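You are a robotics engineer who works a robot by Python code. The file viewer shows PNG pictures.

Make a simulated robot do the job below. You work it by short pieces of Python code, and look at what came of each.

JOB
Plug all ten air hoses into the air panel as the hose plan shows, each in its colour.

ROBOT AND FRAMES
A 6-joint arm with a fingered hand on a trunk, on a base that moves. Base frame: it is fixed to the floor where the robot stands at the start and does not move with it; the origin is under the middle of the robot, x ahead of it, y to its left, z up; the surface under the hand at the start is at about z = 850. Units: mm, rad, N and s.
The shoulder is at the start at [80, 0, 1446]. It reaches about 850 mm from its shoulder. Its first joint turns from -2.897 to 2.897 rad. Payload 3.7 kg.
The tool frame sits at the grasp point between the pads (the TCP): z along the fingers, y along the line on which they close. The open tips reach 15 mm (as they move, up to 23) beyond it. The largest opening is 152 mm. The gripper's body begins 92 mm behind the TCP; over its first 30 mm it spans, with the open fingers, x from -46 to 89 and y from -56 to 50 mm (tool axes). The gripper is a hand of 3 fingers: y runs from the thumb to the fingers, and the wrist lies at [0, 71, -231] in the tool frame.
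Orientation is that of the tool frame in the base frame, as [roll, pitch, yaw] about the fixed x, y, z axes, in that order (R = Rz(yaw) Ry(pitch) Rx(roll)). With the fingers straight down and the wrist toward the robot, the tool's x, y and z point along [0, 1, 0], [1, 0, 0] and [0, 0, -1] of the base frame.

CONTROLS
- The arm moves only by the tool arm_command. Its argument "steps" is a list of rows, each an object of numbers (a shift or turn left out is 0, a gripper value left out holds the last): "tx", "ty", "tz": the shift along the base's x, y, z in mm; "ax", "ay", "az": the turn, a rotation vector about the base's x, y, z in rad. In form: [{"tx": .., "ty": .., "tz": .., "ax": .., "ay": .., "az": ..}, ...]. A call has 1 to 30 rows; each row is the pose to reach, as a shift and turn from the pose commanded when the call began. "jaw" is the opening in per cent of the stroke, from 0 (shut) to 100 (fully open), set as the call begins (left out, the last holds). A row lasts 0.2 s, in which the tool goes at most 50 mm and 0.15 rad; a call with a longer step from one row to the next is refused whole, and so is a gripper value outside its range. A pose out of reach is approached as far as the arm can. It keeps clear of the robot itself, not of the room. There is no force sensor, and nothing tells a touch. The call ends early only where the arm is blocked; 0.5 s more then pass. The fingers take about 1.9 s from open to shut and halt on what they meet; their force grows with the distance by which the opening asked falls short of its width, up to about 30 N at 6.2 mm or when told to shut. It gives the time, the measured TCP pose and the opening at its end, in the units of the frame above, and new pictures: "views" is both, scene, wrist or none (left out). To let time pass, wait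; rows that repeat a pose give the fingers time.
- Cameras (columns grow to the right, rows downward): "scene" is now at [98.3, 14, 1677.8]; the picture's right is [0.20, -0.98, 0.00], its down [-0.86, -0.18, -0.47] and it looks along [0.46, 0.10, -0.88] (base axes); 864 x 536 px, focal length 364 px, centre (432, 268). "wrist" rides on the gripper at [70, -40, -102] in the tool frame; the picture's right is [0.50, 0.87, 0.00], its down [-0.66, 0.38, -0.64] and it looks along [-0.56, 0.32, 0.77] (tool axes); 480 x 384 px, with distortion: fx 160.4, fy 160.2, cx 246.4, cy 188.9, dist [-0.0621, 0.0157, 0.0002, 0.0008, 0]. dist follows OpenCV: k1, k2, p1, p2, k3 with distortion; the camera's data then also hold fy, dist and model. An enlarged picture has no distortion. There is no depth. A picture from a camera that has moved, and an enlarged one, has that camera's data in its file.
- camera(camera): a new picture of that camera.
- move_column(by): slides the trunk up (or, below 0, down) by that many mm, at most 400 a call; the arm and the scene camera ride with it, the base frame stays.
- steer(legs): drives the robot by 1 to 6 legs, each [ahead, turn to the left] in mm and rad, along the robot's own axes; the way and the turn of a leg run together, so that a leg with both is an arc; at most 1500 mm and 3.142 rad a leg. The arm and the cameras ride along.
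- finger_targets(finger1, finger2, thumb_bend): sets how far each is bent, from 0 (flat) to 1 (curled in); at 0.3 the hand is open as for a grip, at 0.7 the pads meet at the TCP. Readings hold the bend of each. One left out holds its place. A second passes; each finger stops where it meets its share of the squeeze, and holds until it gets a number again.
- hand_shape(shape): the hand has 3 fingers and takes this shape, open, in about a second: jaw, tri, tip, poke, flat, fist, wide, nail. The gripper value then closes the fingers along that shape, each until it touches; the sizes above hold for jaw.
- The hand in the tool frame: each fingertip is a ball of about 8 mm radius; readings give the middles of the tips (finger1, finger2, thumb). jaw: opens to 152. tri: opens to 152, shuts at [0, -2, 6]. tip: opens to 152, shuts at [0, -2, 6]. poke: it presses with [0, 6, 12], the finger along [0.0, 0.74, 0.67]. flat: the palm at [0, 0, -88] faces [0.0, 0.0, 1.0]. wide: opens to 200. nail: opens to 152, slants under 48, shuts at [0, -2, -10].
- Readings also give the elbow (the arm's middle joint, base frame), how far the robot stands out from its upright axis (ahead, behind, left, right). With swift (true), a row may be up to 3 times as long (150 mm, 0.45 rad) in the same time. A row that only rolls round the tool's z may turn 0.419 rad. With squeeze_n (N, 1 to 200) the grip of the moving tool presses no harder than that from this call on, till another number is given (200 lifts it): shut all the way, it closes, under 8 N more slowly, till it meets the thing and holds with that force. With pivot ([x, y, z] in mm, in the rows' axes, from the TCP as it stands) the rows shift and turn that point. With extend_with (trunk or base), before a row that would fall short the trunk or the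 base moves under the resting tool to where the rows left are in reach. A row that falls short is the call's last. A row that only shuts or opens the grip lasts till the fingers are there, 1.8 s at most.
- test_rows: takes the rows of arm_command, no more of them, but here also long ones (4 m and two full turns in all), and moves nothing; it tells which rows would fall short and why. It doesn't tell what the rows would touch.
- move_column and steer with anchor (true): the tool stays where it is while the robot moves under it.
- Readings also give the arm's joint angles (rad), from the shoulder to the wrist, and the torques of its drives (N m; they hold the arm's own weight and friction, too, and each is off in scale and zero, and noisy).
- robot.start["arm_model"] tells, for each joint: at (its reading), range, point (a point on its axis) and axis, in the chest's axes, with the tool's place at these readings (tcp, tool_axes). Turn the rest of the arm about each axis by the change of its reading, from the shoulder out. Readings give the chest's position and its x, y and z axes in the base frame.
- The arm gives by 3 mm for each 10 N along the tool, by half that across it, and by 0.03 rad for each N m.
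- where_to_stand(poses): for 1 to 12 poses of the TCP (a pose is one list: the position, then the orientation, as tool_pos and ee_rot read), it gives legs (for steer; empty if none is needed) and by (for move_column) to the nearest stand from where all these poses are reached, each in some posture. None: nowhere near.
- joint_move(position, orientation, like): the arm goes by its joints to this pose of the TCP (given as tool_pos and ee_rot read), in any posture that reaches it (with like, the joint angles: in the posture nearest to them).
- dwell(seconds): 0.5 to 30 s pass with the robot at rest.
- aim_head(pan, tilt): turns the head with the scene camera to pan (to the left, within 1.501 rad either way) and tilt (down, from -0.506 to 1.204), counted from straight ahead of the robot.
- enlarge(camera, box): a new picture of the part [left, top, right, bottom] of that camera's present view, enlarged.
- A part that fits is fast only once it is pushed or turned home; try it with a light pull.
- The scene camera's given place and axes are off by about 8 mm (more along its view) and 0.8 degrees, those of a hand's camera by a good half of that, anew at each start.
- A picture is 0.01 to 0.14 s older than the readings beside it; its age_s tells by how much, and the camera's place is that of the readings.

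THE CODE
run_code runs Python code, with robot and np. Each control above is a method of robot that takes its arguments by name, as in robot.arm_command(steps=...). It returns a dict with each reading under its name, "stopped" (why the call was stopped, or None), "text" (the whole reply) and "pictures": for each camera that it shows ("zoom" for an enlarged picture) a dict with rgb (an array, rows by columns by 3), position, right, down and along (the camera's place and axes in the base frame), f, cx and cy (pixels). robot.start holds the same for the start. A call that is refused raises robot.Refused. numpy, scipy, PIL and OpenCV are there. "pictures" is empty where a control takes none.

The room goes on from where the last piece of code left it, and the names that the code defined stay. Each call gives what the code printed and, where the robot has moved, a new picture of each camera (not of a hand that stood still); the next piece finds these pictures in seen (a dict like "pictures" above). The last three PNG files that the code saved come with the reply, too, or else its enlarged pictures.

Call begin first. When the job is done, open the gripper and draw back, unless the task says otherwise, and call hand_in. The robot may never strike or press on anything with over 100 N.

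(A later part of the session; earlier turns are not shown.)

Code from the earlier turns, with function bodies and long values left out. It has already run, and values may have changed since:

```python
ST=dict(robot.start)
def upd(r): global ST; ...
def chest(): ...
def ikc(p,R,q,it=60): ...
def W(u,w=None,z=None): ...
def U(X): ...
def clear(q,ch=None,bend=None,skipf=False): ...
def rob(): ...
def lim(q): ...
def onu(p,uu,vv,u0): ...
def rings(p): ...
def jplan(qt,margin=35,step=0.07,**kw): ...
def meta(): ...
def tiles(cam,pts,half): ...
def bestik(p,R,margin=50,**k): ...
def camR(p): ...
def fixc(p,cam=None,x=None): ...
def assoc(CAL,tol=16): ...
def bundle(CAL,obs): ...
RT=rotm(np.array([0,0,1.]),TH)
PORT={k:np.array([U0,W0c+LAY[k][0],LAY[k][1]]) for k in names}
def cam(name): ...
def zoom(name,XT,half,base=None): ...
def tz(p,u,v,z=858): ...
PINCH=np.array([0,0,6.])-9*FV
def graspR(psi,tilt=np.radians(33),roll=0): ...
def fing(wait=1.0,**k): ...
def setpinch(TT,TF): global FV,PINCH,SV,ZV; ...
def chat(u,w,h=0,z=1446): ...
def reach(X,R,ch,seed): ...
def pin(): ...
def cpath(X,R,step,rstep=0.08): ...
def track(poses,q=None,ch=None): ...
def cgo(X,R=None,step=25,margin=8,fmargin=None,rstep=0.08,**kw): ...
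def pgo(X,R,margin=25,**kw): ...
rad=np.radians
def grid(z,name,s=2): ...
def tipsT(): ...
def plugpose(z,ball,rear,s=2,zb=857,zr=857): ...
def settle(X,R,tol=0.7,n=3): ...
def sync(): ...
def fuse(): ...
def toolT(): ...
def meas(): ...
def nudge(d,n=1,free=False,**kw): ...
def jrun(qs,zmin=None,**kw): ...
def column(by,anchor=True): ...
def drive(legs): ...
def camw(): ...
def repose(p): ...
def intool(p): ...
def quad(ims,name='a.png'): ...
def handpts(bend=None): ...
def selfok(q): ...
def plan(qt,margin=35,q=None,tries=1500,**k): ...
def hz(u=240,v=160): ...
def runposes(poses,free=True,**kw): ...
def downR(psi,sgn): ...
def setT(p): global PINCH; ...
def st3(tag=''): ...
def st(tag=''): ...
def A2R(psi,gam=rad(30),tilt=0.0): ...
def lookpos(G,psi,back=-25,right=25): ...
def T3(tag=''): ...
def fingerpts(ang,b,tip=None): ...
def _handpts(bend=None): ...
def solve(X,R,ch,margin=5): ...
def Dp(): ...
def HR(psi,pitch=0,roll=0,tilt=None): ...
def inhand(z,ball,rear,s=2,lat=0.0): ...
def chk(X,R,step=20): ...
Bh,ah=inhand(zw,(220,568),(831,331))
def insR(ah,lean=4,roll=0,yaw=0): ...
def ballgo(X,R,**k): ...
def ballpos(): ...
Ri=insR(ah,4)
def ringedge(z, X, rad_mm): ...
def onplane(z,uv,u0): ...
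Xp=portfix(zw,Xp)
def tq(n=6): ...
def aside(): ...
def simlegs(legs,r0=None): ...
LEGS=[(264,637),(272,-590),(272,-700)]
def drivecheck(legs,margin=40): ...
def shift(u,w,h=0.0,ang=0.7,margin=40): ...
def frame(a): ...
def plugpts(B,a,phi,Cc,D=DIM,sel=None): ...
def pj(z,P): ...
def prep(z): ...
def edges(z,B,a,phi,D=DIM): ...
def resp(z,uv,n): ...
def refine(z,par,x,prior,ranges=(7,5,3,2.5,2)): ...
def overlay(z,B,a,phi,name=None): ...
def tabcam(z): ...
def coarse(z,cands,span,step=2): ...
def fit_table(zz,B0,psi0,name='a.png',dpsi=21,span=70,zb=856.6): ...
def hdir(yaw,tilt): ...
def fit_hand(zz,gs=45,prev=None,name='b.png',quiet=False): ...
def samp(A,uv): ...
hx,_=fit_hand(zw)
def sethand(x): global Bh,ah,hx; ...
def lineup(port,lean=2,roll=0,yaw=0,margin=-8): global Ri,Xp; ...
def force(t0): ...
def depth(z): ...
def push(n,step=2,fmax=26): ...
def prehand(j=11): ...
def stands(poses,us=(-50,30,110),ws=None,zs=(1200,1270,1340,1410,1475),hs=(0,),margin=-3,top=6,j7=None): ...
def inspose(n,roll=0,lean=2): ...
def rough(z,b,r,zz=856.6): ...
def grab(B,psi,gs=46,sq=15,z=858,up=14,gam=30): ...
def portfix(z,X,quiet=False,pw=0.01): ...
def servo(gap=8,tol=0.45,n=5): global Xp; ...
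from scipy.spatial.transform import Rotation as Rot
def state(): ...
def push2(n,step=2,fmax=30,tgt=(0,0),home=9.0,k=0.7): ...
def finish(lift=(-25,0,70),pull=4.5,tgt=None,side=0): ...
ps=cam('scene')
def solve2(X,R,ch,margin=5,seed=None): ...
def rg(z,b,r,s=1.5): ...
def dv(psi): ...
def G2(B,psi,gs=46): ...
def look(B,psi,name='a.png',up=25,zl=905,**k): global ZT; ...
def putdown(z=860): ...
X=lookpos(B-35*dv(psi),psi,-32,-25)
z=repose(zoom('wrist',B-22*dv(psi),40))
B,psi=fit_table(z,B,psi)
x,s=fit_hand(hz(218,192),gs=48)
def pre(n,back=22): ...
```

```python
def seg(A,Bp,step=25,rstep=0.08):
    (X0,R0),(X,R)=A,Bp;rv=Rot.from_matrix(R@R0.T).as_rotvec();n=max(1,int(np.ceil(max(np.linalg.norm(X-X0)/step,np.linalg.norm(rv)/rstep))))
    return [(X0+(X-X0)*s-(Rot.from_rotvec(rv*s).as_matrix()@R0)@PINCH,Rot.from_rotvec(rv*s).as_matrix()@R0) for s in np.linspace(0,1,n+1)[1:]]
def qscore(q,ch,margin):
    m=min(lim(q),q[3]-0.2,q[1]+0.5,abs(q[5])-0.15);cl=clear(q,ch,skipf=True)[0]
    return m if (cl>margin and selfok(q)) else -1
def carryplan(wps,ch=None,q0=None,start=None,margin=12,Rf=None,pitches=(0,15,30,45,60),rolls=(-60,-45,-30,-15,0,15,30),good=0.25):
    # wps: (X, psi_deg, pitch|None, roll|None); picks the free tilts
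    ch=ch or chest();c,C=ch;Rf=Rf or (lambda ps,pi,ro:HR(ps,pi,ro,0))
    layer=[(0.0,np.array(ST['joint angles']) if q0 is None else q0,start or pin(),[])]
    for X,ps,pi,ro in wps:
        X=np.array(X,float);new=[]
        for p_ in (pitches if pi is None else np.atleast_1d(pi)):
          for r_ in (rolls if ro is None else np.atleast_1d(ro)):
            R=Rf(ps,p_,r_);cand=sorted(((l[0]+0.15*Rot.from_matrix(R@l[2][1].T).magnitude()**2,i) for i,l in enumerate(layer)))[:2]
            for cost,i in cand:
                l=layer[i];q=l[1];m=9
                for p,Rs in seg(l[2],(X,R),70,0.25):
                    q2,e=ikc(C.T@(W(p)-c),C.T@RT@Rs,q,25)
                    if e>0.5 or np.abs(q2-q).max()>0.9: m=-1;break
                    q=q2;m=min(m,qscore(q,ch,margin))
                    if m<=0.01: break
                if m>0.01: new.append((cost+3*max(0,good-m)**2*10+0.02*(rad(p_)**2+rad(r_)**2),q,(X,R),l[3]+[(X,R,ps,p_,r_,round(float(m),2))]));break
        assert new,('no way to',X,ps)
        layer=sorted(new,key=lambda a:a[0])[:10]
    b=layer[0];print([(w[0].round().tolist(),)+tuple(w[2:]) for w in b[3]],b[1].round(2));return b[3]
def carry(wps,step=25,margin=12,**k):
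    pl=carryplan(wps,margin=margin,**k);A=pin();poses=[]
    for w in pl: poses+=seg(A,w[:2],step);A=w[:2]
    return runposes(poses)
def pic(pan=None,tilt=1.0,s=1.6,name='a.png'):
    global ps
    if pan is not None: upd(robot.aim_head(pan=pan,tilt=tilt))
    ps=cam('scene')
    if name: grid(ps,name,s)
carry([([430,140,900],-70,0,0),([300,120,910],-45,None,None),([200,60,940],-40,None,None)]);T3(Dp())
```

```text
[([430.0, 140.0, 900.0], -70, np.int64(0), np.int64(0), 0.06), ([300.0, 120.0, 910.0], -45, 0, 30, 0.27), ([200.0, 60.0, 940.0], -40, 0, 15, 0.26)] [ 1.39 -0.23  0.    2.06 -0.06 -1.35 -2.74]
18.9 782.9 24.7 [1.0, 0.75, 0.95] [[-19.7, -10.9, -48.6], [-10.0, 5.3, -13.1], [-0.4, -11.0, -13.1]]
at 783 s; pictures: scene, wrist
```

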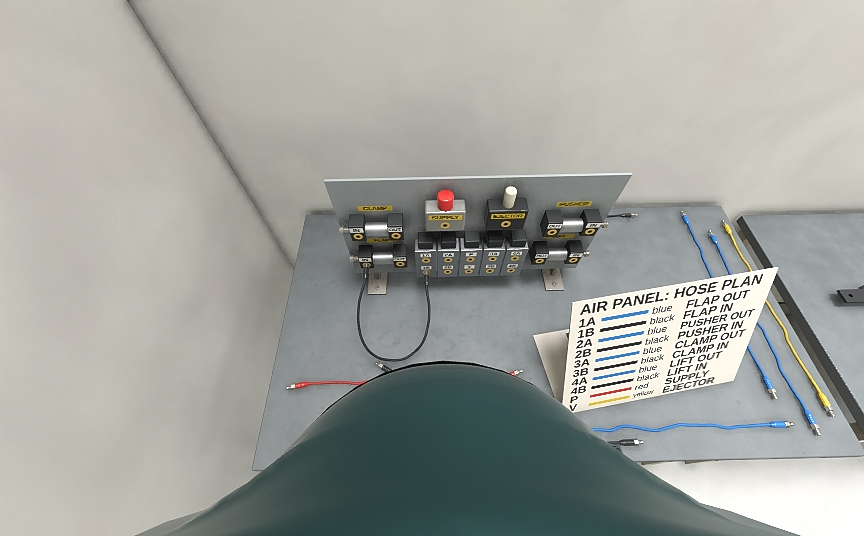

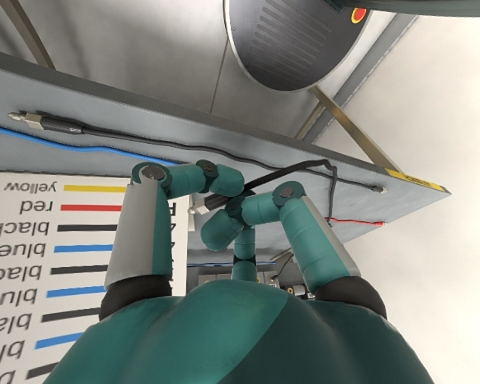

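```python
carry([([220,20,1050],-35,None,None),([250,-20,1120],-30,None,None)]);ims=[cam('wrist')['rgb']]
carry([([330,110,1120],-20,None,None),([430,140,1050],0,None,None),([490,112,975],0,2,0)]);T3(Dp());ims.append(cam('wrist')['rgb']);quad(ims)
```

```text
[([220.0, 20.0, 1050.0], -35, 0, -15, 0.22), ([250.0, -20.0, 1120.0], -30, 0, -45, 0.23)] [ 0.61 -0.16  0.    2.25 -1.22 -1.29 -2.54]
Traceback (most recent call last):
  File "code134", line 2, in <module>
    carry([([330,110,1120],-20,None,None),([430,140,1050],0,None,None),([490,112,975],0,2,0)]);T3(Dp());ims.append(cam('wrist')['rgb']);quad(ims)
    ~~~~~^^^^^^^^^^^^^^^^^^^^^^^^^^^^^^^^^^^^^^^^^^^^^^^^^^^^^^^^^^^^^^^^^^^^^^^^^^^^^^^^^^^^^
  File "code133", line 28, in carry
    pl=carryplan(wps,margin=margin,**k);A=pin();poses=[]
  File "code133", line 24, in carryplan
    assert new,('no way to',X,ps)
           ^^^
AssertionError: ('no way to', array([490., 112., 975.]), 0)
at 786 s; pictures: scene, wrist
```

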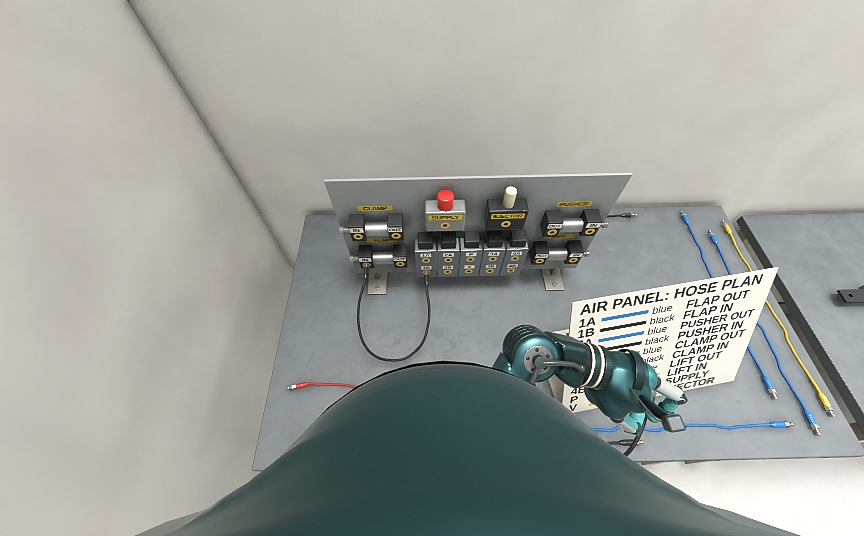

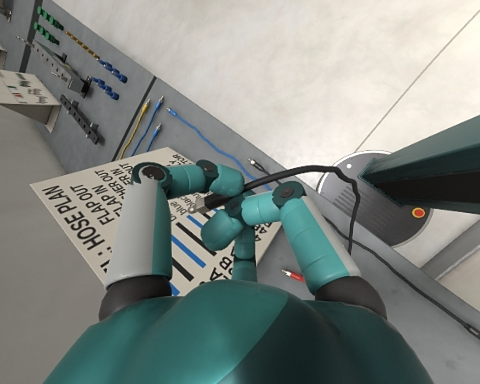

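```python
carry([([330,130,1120],-20,None,None),([440,200,1030],0,None,None),([525,170,985],0,2,0),([535,112,962],0,2,0)]);T3(Dp())
x,s=fit_hand(hz(218,192),prev=hx);sethand(x)
```

```text
[([330.0, 130.0, 1120.0], -20, 0, -45, 0.24), ([440.0, 200.0, 1030.0], 0, 0, -15, 0.26), ([525.0, 170.0, 985.0], 0, np.int64(2), np.int64(0), 0.5), ([535.0, 112.0, 962.0], 0, np.int64(2), np.int64(0), 0.59)] [ 0.35  0.24  0.    1.57 -0.44 -1.24 -2.42]
19.3 792.7 24.8 [1.0, 0.75, 0.96] [[-19.7, -10.9, -48.6], [-10.7, 6.4, -12.2], [-0.6, -10.1, -12.3]]
hand fit [-48.2 -27.1  -7.4] yaw 29.0 tilt -1.9 gs 49.3 off [ 0.5 -1.4  6.5] score 35
at 793 s; pictures: scene, wrist, b.png
```

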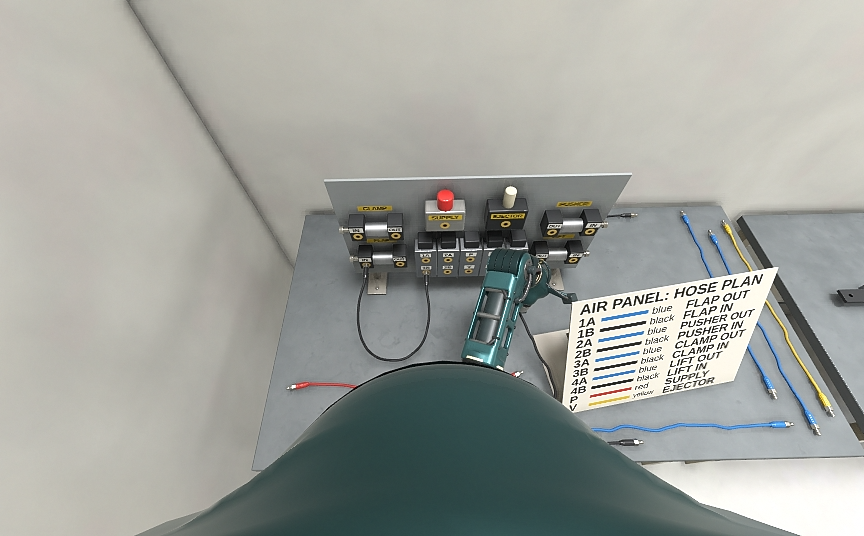

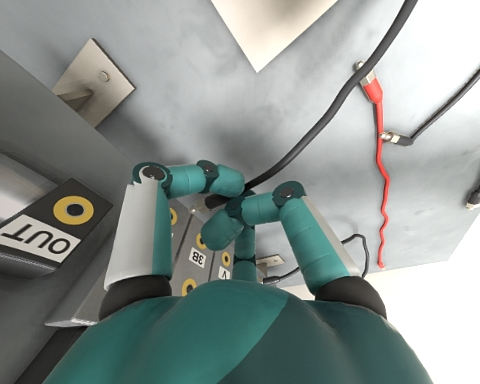

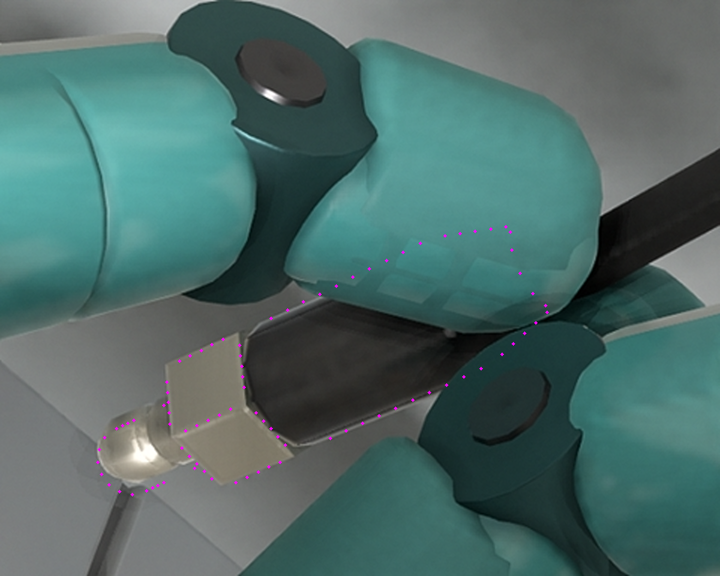

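```python
x,s=fit_hand(hz(218,192),gs=49);sethand(x)
```

```text
hand fit [-48.  -27.6  -6.5] yaw 30.3 tilt 0.1 gs 49.6 off [ 0.4 -0.7  5.7] score 43
at 793 s; pictures: b.png
```

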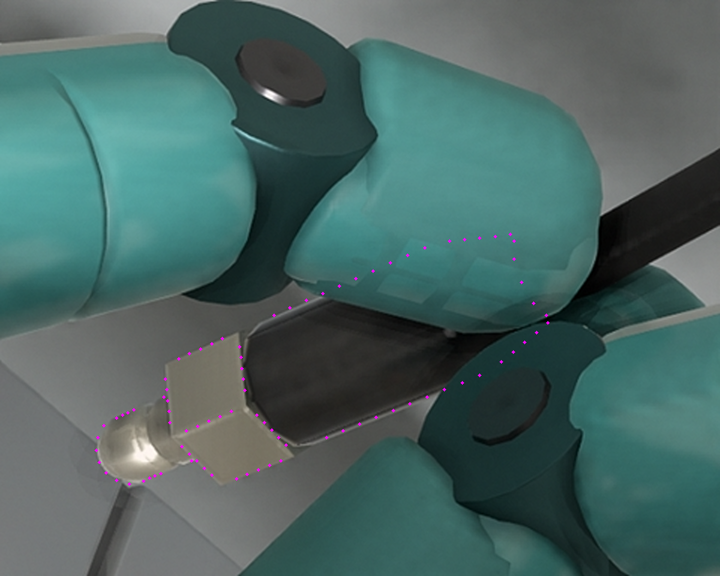

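```python
def fith(z=None,gs=49):
    z=z or hz(218,192)
    x1,s1=fit_hand(z,prev=hx,name=None,quiet=True);x2,s2=fit_hand(z,gs=gs,name=None,quiet=True)
    x,s=fit_hand(z,prev=x1 if s1>=s2 else x2);sethand(x);return s
def lineup(port,lean=2,roll=0,yaw=0,margin=-8,back=22):
    global Ri,Xp
    Ri=insR(ah,lean,roll,yaw)
    ballgo(PORT[port]+[-back,0,0],Ri,step=12,margin=0,fmargin=0);upd(robot.dwell(seconds=0.5))
    z=hz(205,200);Xp=portfix(z,PORT[port]);assert Xp is not None and np.linalg.norm(Xp-PORT[port])<12
    fith(z);Ri=insR(ah,lean,roll,yaw)
    ballgo(Xp+[-11,0,0],Ri,step=4,margin=margin,fmargin=-25,free=False)
    z=hz(205,200);X=portfix(z,Xp)
    if X is not None and np.linalg.norm(X-Xp)<3: Xp=X
    ballgo(Xp+[-7,0,0],Ri,step=4,margin=margin,fmargin=-25,free=False)
lineup('4B');tq0=tq(3);print(servo());quad([hz(205,200)['rgb']])
```

```text
ring [618.4 111.8 954.4] 40
hand fit [-48.  -27.4  -6.2] yaw 29.9 tilt 0.7 gs 49.5 off [ 0.5 -0.8  5.5] score 41
ring [618.8 111.7 953.1] 60
servo err [-1.5  0.5 -0.2]
servo err [-0.9  0.1 -0.2]
True
at 798 s; pictures: scene, wrist, b.png, a.png
```

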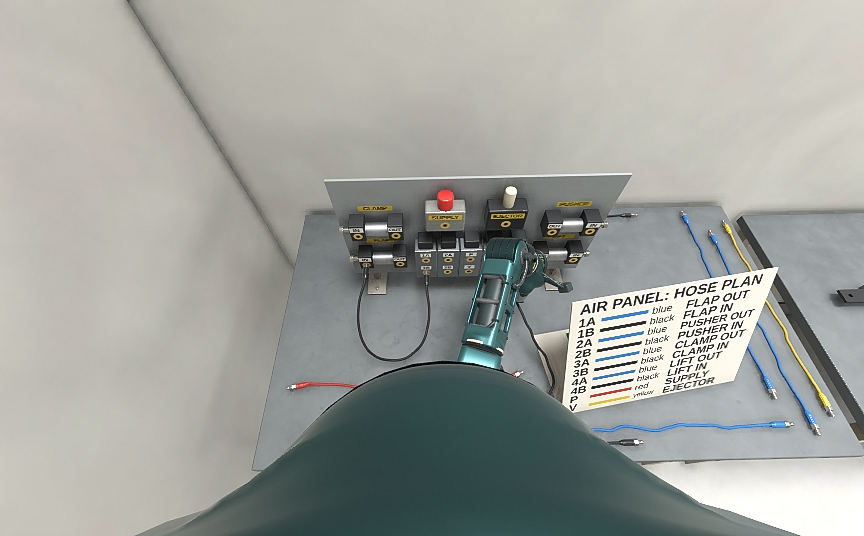

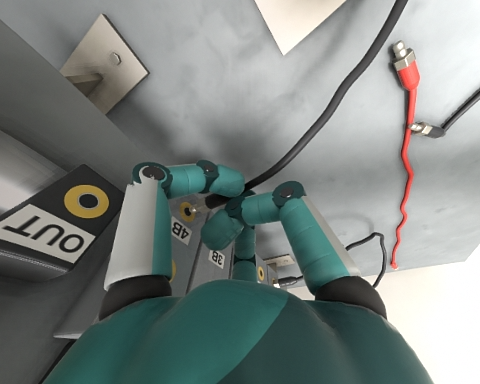

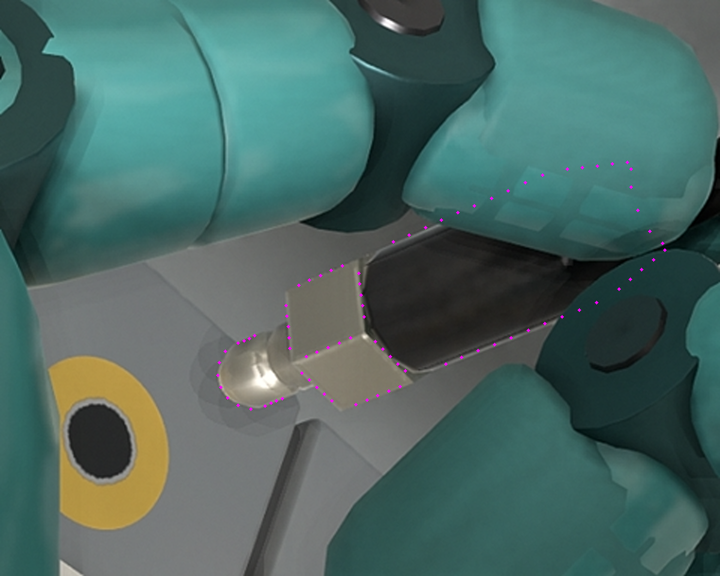

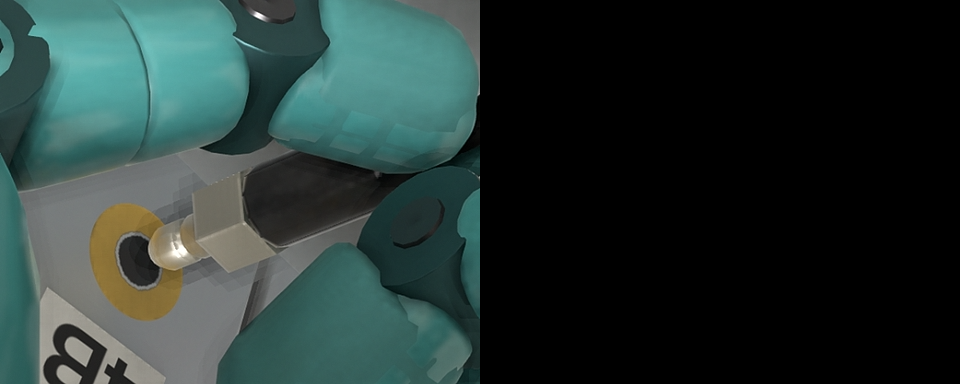

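```python
def push3(n=20,fmax=27,fhome=20,tz_=None):
    global TG
    a=toolT()[1]@ah;TG=np.array([49*a[1],49*(a[2]-0.009)]) if tz_ is None else np.array(tz_,float);ims=[];r=None;log=[];ok=False
    for i in range(n):
        c=np.zeros(2)
        if r is not None and r[1]>=18 and r[0][0]>0.5: c=np.clip(0.7*((TG if r[0][0]>2.3 else 0*TG)-r[0][1:]),-1.5,1.5)
        nudge([2,c[0],c[1]]);z=hz(205,200);ims.append(z['rgb']);F=force(tq0);r=depth(z);f=np.linalg.norm(F)
        log.append('%.0f:%s/%s F%.0f D%.1f'%((ballpos()-Xp)[0],None if r is None else r[0].tolist(),r and r[1],f,Dp()))
        if r is not None and r[0][0]>9.2 and f>fhome: ok=True;break
        if f>fmax or (r is not None and r[1]>25 and r[0][0]<1.5 and f>11): break
    print('\n'.join(log[3:]));print('home' if ok else 'NOT home',TG.round(1));quad(ims[-4:]);return ok
ok=push3()
```

```text
1:[-1.3, 0.2, -1.2]/63 F3 D19.3
3:[-0.3, -0.2, -1.7]/61 F5 D19.3
5:[0.5, -0.6, -1.4]/61 F7 D19.3
7:[2.7, -0.8, -2.0]/57 F7 D19.3
9:[3.6, -0.3, -0.9]/45 F7 D19.3
11:[4.6, 0.5, -0.1]/43 F10 D19.3
13:[5.4, -0.2, 0.3]/41 F11 D19.3
15:[6.1, -0.1, 0.7]/38 F16 D19.3
17:[9.6, -0.0, 0.0]/23 F13 D19.3
19:[10.2, 0.3, 0.6]/29 F13 D19.3
21:[10.3, -0.2, 0.9]/23 F17 D19.3
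23:[10.7, -0.2, 0.6]/21 F19 D19.3
25:[11.1, -0.2, 0.3]/19 F22 D19.3
home [0.  0.6]
at 806 s; pictures: scene, wrist, a.png
```

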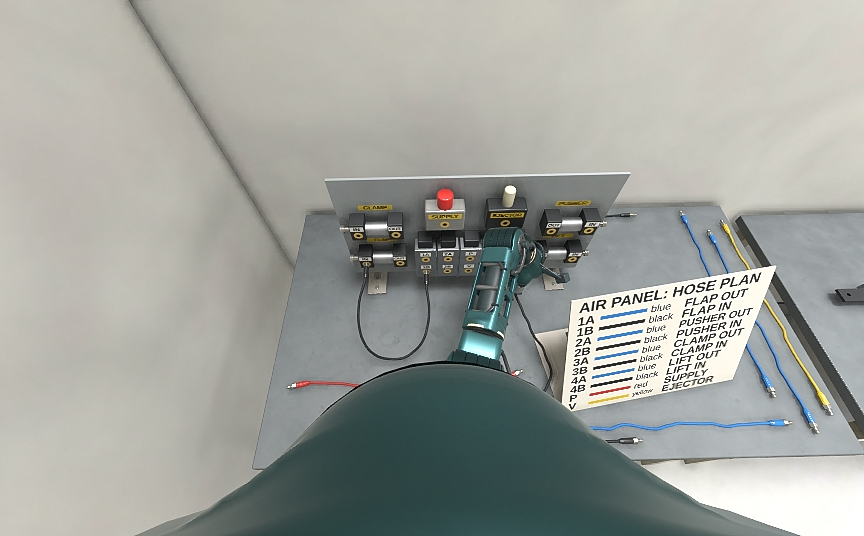

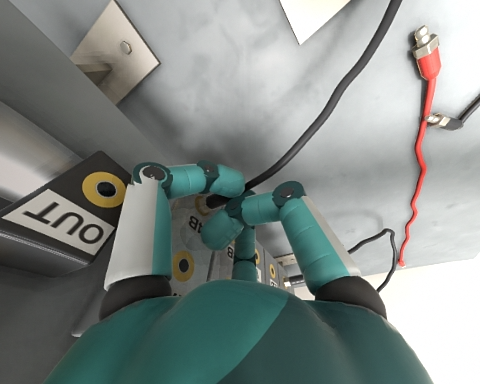

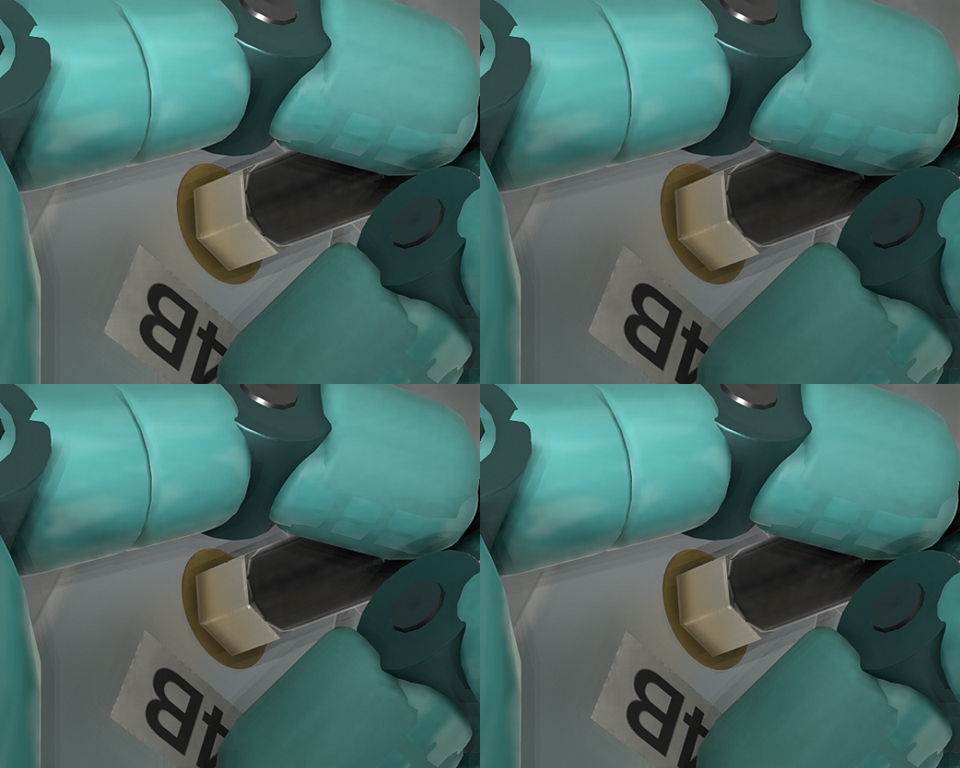

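```python
finish(lift=(-15,30,70),tgt=TG,pull=5);prehand()
carry([([450,250,1060],20,None,None)]);pic(name=None)
zs=zoom('scene',[380,200,856],135,ps);grid(zs,'b.png',1.2)
```

```text
neutral (array([10.3,  0. , -0.2]), 27) [ 1.  2. -0.]
pull (array([ 8.6,  0.8, -0.5]), 32) [-5. -0. -2.] 19.3
40.2 811.3 37.3 [1.0, 0.65, 0.57] [[-19.7, -10.9, -48.6], [-18.4, 9.7, 1.3], [-0.5, -26.2, -0.7]]
28.4 817.6 27.4 [1.0, 0.71, 0.57] [[-18.8, -11.3, -47.3], [-14.3, 7.8, -10.1], [-0.2, -16.8, -9.3]]
[([450.0, 250.0, 1060.0], 20, 0, 0, 0.29)] [ 0.04  0.02  0.    2.28 -0.41 -1.7  -2.66]
at 820 s; pictures: scene, wrist, a.png, b.png
```

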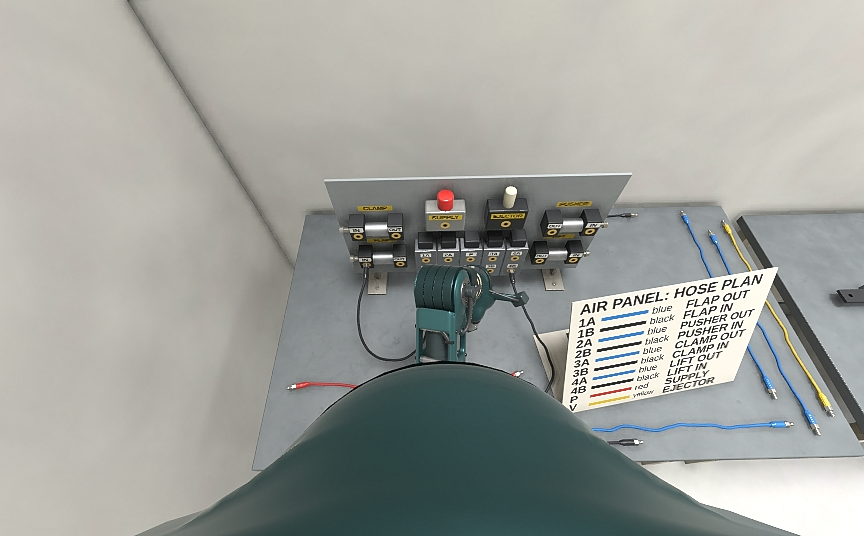

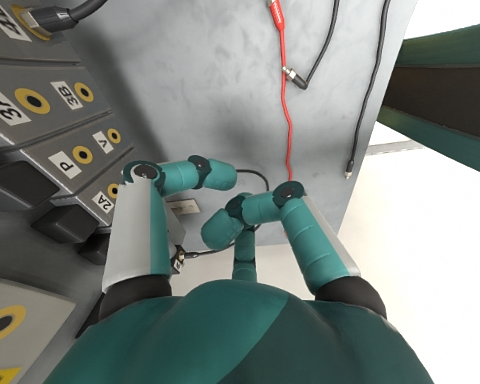

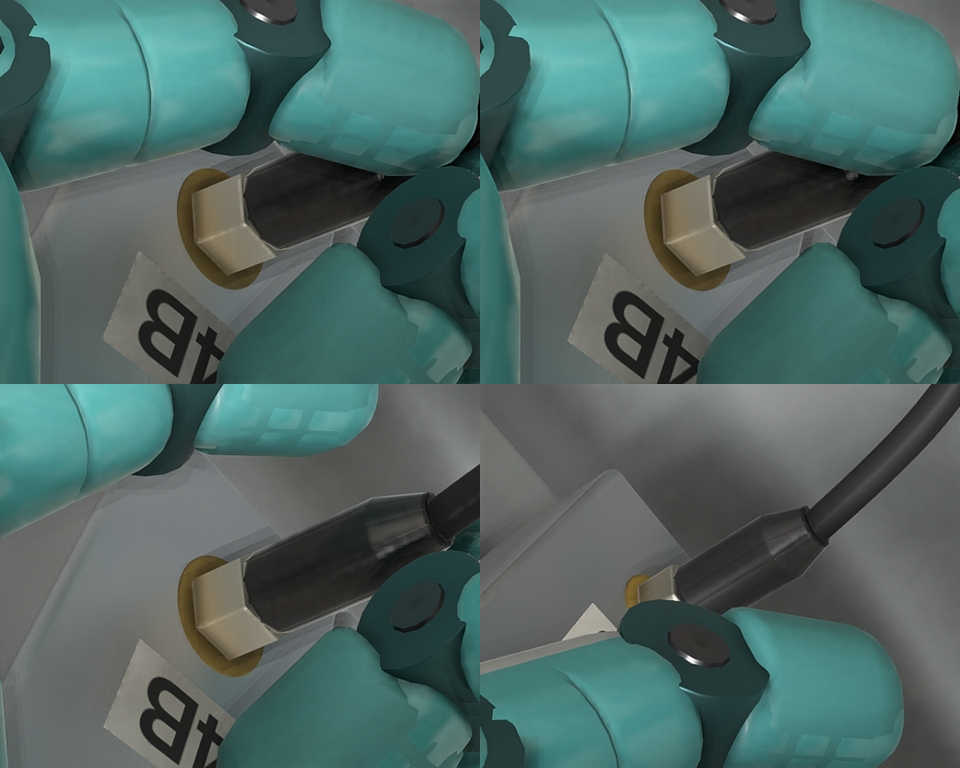

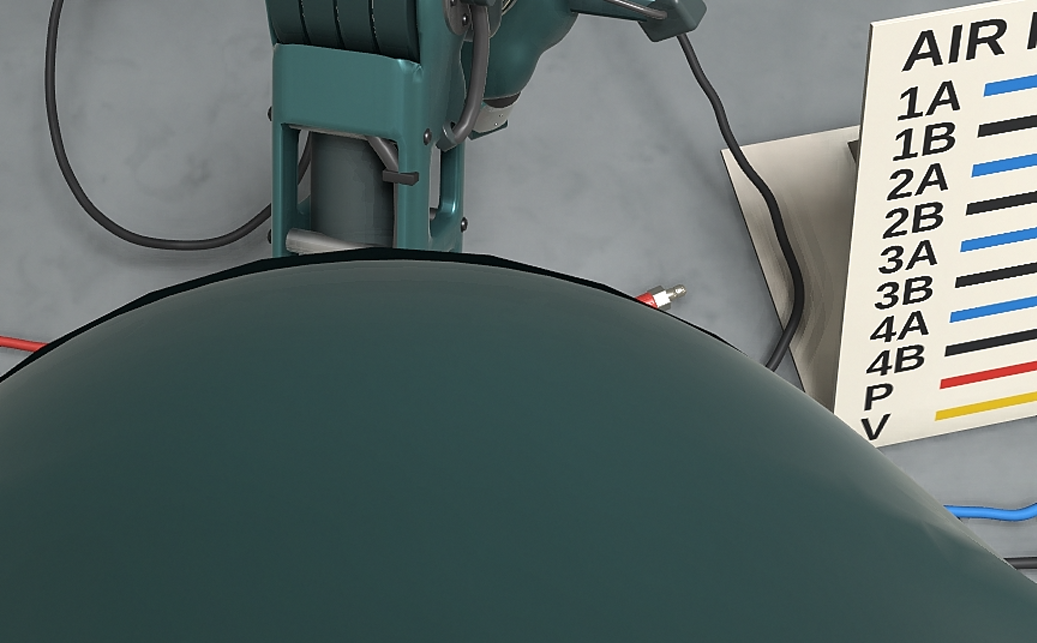

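```python
carry([([400,260,990],20,None,None)]);w1=repose(cam('wrist'));z1=repose(zoom('wrist',[350,190,860],70))
carry([([380,200,990],-10,None,None)]);w2=repose(cam('wrist'));z2=repose(zoom('wrist',[350,190,860],70));quad([w1['rgb'],w2['rgb'],z1['rgb'],z2['rgb']])
```

```text
[([400.0, 260.0, 990.0], 20, 0, 15, 0.32)] [ 0.24 -0.14  0.    2.18 -0.1  -1.56 -2.67]
[([380.0, 200.0, 990.0], -10, 0, 15, 0.34)] [ 0.42 -0.16  0.    2.2  -0.25 -1.61 -2.36]
at 823 s; pictures: scene, wrist, a.png
```

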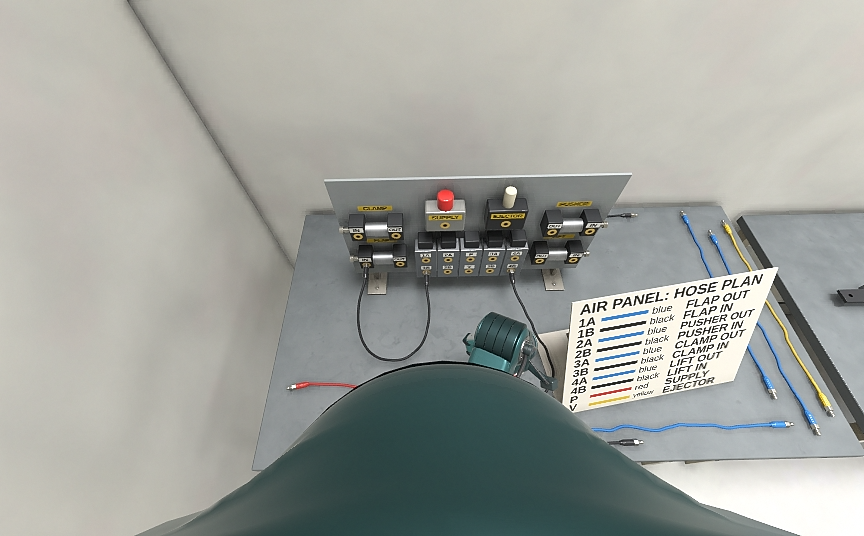

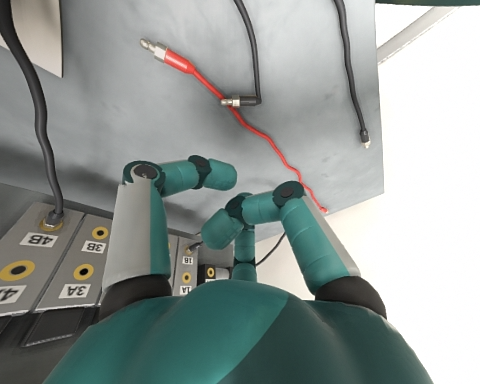

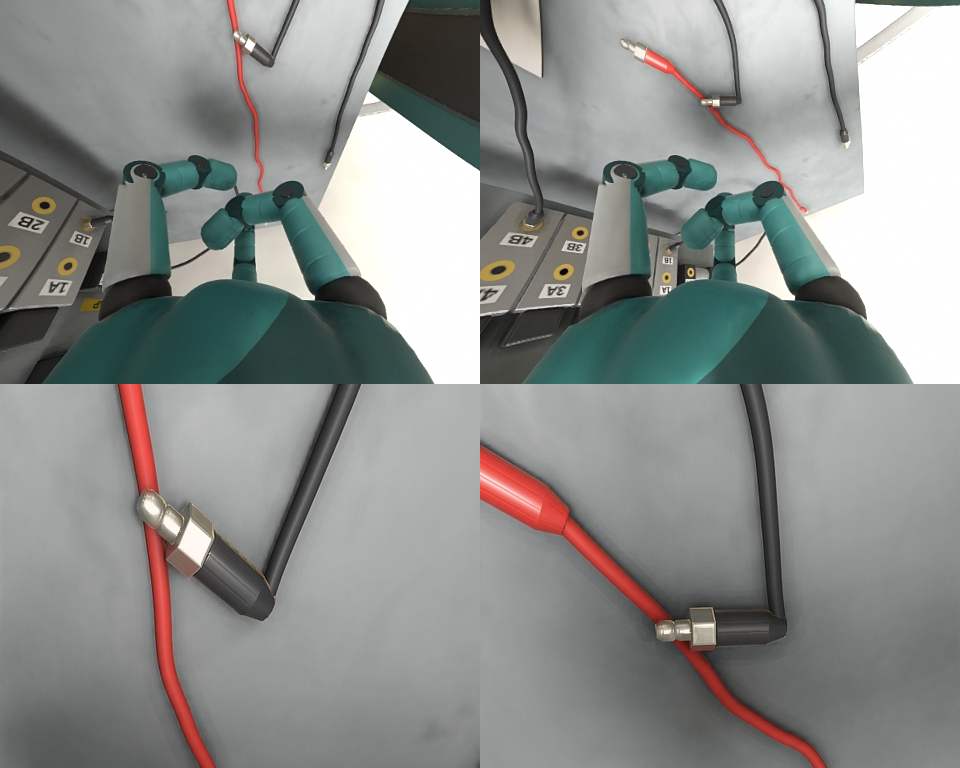

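```python
Bq,pq=rough(z2,(665-480,630-384),(787-480,627-384),858);Bq1,pq1=rough(z1,(150,507-384),(270,610-384),858)
X=lookpos(Bq-35*dv(pq),pq,-32,-25);cgo(X+[0,0,15],A2R(pq));z=repose(zoom('wrist',Bq-22*dv(pq),40));B,psi=fit_table(z,Bq,pq,zb=859)
```

```text
rough [377.1 187.9 858. ] -40.5 47.7
rough [375.9 188.5 858. ] -41.6 47.0
table fit [378.6 189.  859. ] psi -41.8 pitch 4.1 score 76
at 825 s; pictures: scene, wrist, a.png
```

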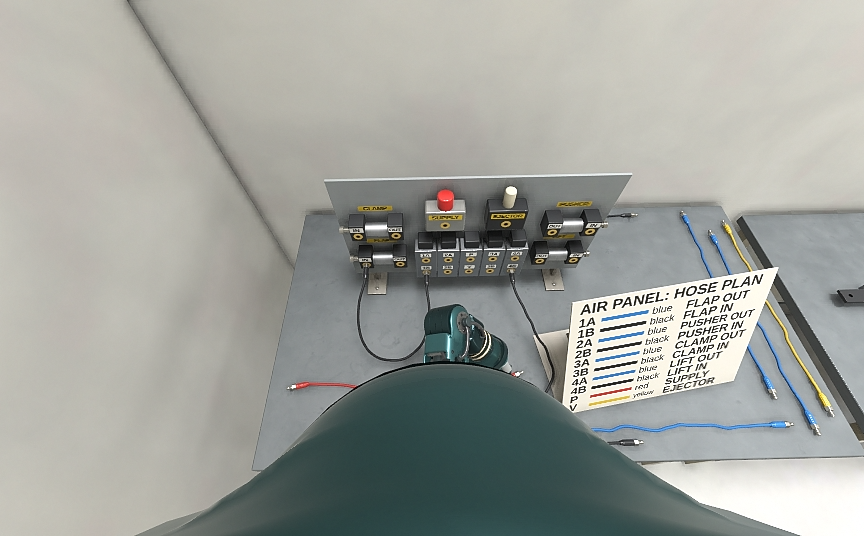

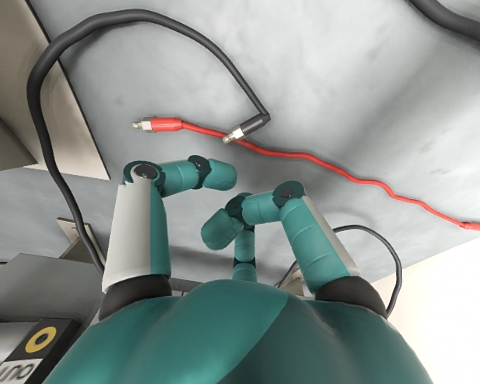

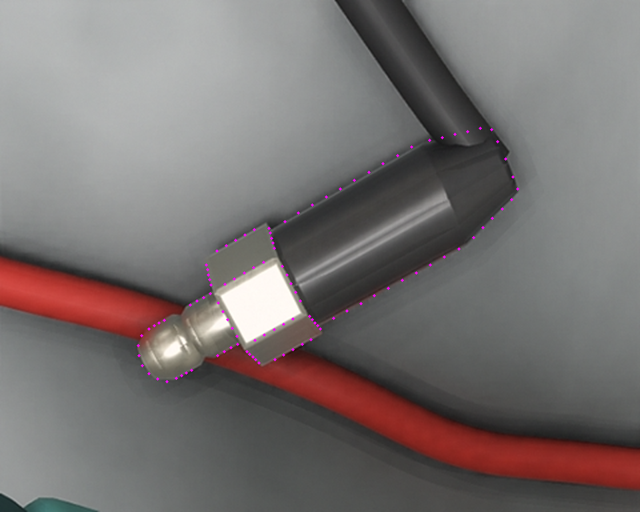

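```python
w=repose(cam('wrist'))
for uv in ((275,154),(305,157),(335,169),(358,181),(385,185),(265,118),(250,98),(235,75),(215,50)): print(uv,tz(w,*uv,853.3).round())
prehand(16)
pl=carryplan([([372,275,885],-80,0,0),([372,275,858],-80,0,0),([505,255,858],-80,0,0),([505,255,900],-70,0,0)],margin=-3)
```

```text
(275, 154) [379. 245. 853.]
(305, 157) [370. 278. 853.]
(335, 169) [371. 322. 853.]
(358, 181) [375. 362. 853.]
(385, 185) [367. 402. 853.]
(265, 118) [347. 218. 853.]
(250, 98) [336. 199. 853.]
(235, 75) [323. 181. 853.]
(215, 50) [313. 161. 853.]
34.5 828.6 27.8 [1.0, 0.7, 0.55] [[-18.1, -11.6, -47.3], [-16.7, 9.5, -9.9], [-0.2, -20.8, -10.2]]
Traceback (most recent call last):
  File "code142", line 4, in <module>
    pl=carryplan([([372,275,885],-80,0,0),([372,275,858],-80,0,0),([505,255,858],-80,0,0),([505,255,900],-70,0,0)],margin=-3)
  File "code133", line 24, in carryplan
    assert new,('no way to',X,ps)
           ^^^
AssertionError: ('no way to', array([372., 275., 885.]), -80)
at 829 s; pictures: scene, wrist
```

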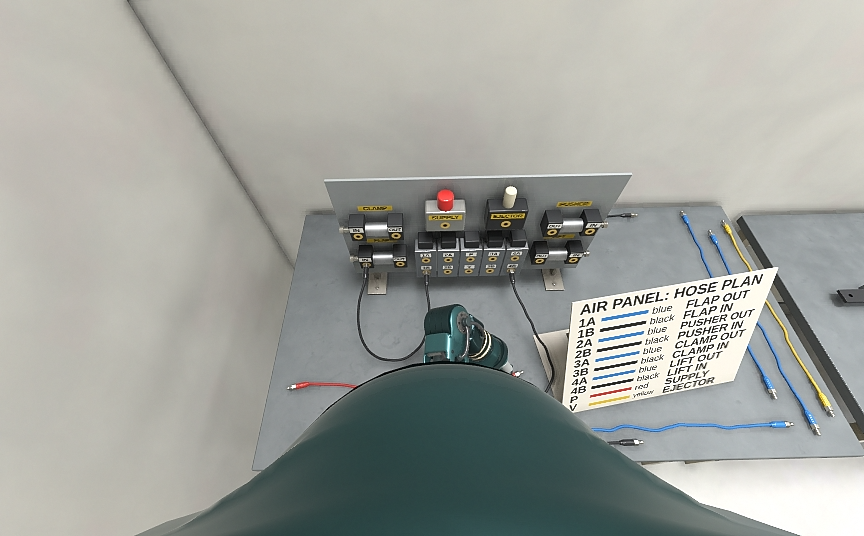

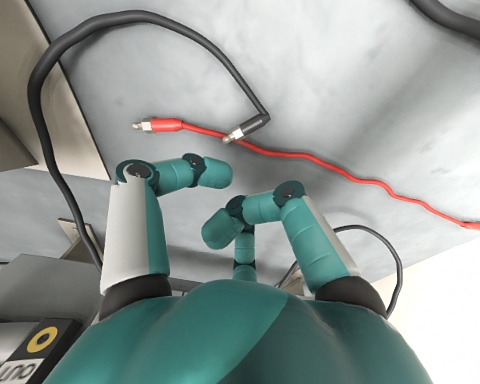

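```python
carry([([371,283,885],-52,5,0)],margin=0);ims=[cam('wrist')['rgb']]
cgo([371,283,859],HR(-52,5,0),step=8,fmargin=-8);ims.append(cam('wrist')['rgb'])
cgo([500,255,859],HR(-52,5,0),step=12,fmargin=-8,margin=0);ims.append(cam('wrist')['rgb'])
cgo([497,255,900],HR(-45,5,0),step=12,fmargin=-8,margin=0);cgo([400,215,930],HR(-40,0,0));ims.append(cam('wrist')['rgb']);quad(ims)
```

```text
[([371.0, 283.0, 885.0], -52, np.int64(5), np.int64(0), 0.06)] [-0.26 -0.11  0.    1.69 -0.67 -1.95 -1.04]
at 837 s; pictures: scene, wrist, a.png
```

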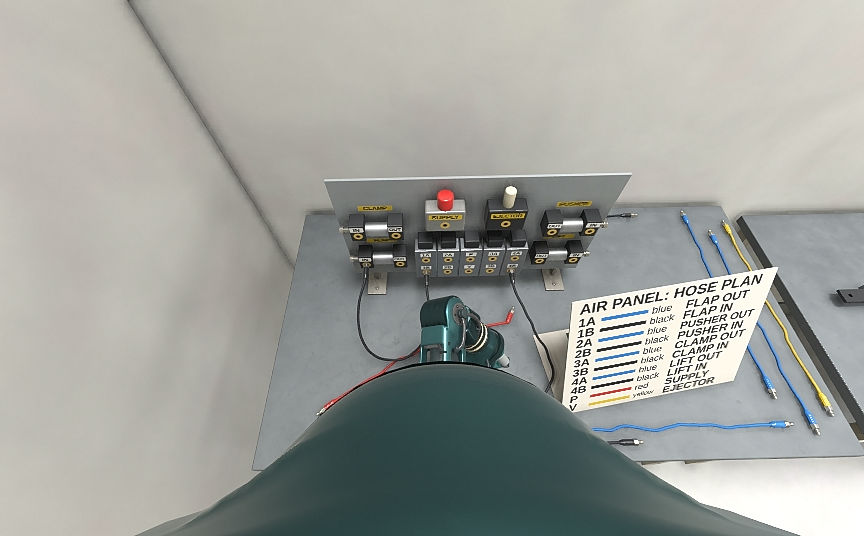

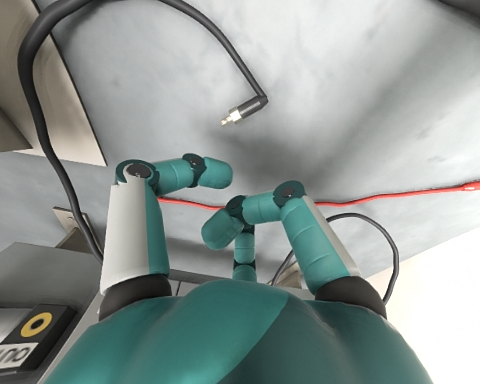

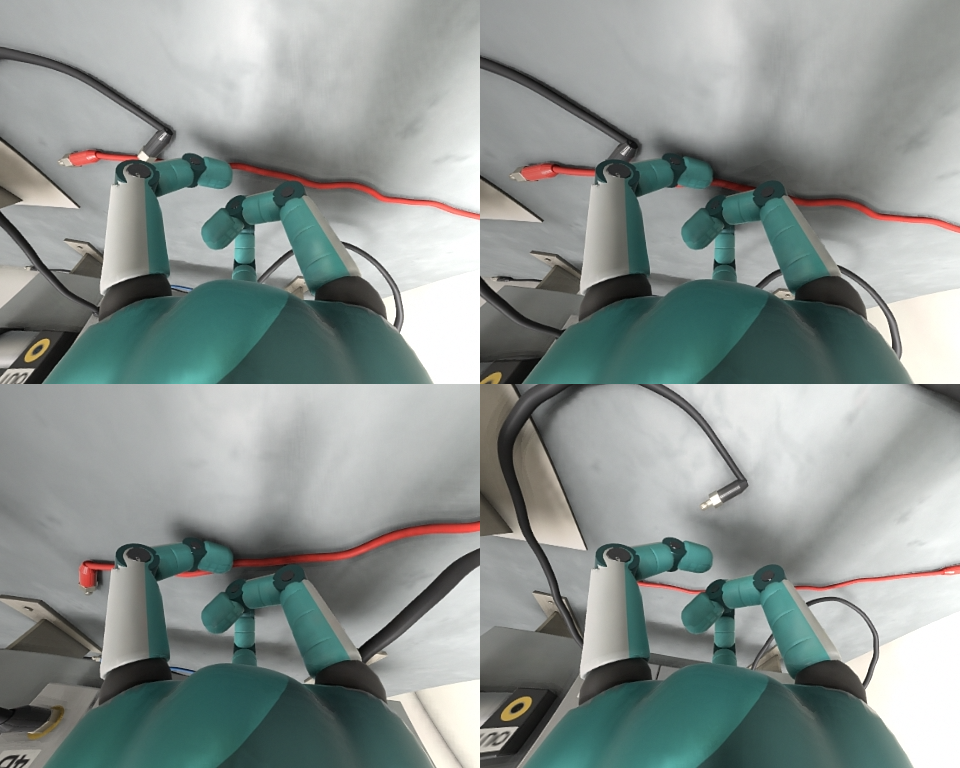

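```python
def wrap(a): return (a+np.pi)%(2*np.pi)-np.pi
def steplegs(u,w,h=0.0,back=None):
    r0=rob();du,dw=u-r0[0],w-r0[1];L=np.hypot(du,dw)
    if L<8: return [[0,wrap(h-r0[2])]]
    a=np.arctan2(dw,du)
    if back is None: back=abs(a)>np.pi/2
    if back: a=wrap(a+np.pi);L=-L
    return [l for l in [[0,a-r0[2]],[L,0],[0,h-a]] if abs(l[0])>4 or abs(l[1])>0.012]
def sidestep(u,w,h=0.0,back=None,margin=20,dry=False):
    legs=steplegs(u,w,h,back);q=np.array(ST['joint angles']);z=ST['chest position'][2];p,R=toolT();m=9
    for uu,ww,hh in simlegs(legs):
        assert min(np.hypot(uu-a,ww-b) for a,b in LEGS)>365 and ww<450,('base near leg/wall',uu,ww)
        assert uu+130*abs(np.sin(hh))-35*np.cos(hh)<185,('column near table',uu,ww,hh)
        ch=chat(uu,ww,hh,z);q=track([(p,R)],q,ch)[0];m=min(m,qscore(q,ch,margin));assert m>0.03,('arm',uu,ww,hh,q.round(2),clear(q,ch),selfok(q))
    if dry: print(np.round(legs,2),m);return
    r=upd(robot.steer(legs=[[float(a),float(b)] for a,b in legs],anchor=True));sync()
    print('rob',rob().round(2),'hand',pin()[0].round(),r['stopped'])
prehand();carry([([420,200,1000],0,0,0)]);sidestep(10,110,dry=True)
```

```text
27.8 839.9 26.9 [1.0, 0.71, 0.58] [[-16.9, -10.4, -46.9], [-14.7, 7.7, -10.2], [0.0, -15.9, -9.8]]
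[([420.0, 200.0, 1000.0], 0, np.int64(0), np.int64(0), 0.3)] [ 0.17 -0.1   0.    2.14 -0.52 -1.55 -2.39]
[[   0.      1.38]
 [-197.21    0.  ]
 [   0.     -1.37]] 0.12920177893644613
at 842 s; pictures: scene, wrist
```

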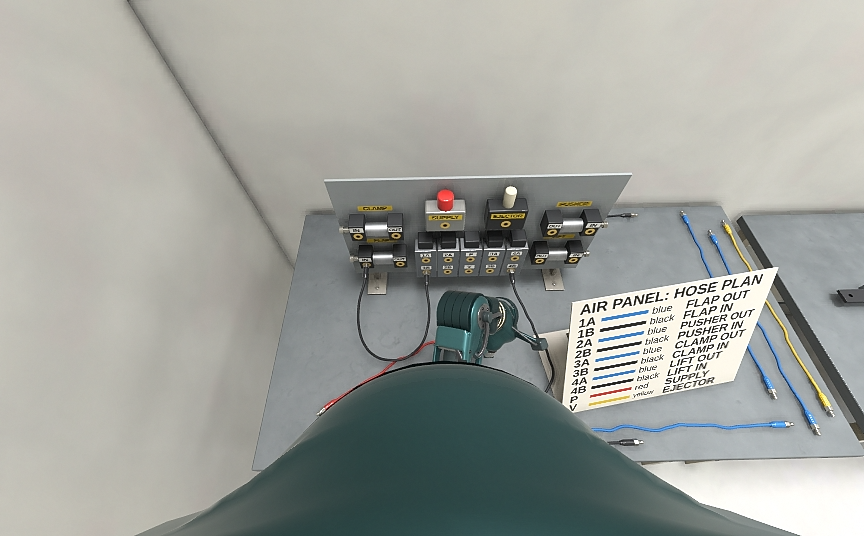

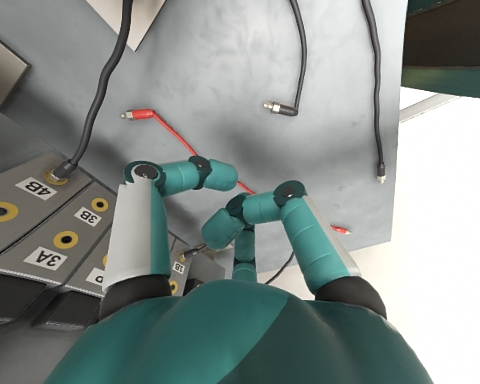

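```python
w=repose(cam('wrist'));Bq,pq=rough(w,(266,105),(297,112))
B,psi=look(Bq,pq,up=10)
```

```text
rough [375.6 187.5 856.6] -40.5 44.9
table fit [380.2 186.9 857.5] psi -42.5 pitch 5.2 score 72
at 845 s; pictures: scene, wrist, a.png
```

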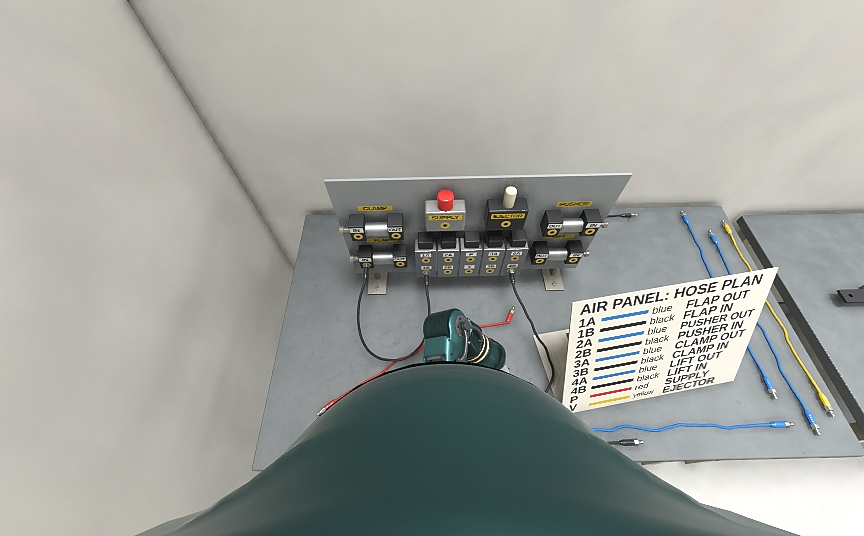

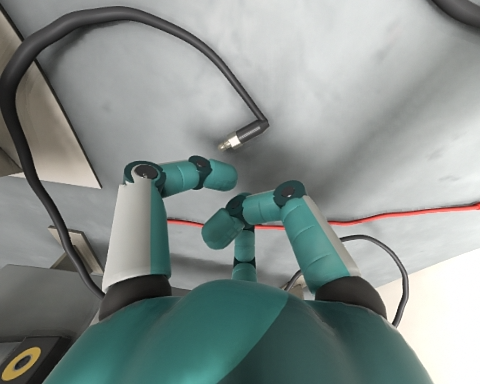

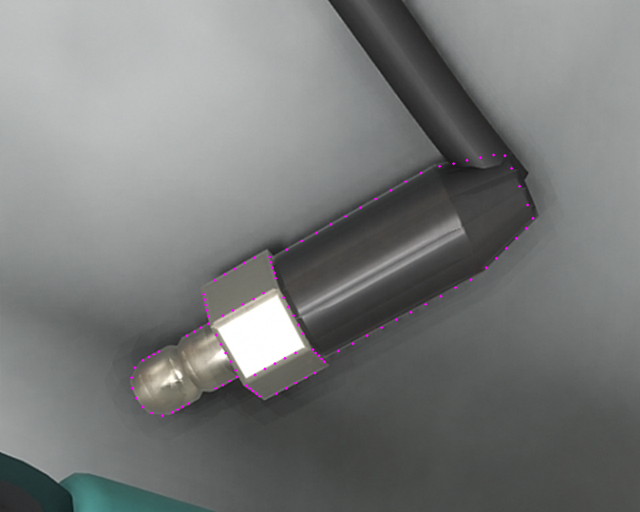

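```python
prehand(14);grab(B,psi,gs=31,up=10)
```

```text
31.6 848.5 27.3 [1.0, 0.71, 0.56] [[-17.9, -10.9, -46.9], [-16.2, 8.2, -9.8], [-0.1, -19.0, -10.1]]
24.2 851.7 3.0 [0.8, 0.72, 0.6] [[-1.2, -0.5, -14.7], [-12.1, 7.7, -9.1], [0.2, -13.1, -8.5]]
16.4 854.7 28.3 [1.0, 0.73, 0.63] [[-18.6, -10.6, -46.5], [-9.5, 5.4, -7.8], [0.2, -7.8, -8.0]]
at 855 s; pictures: scene, wrist, a.png
```

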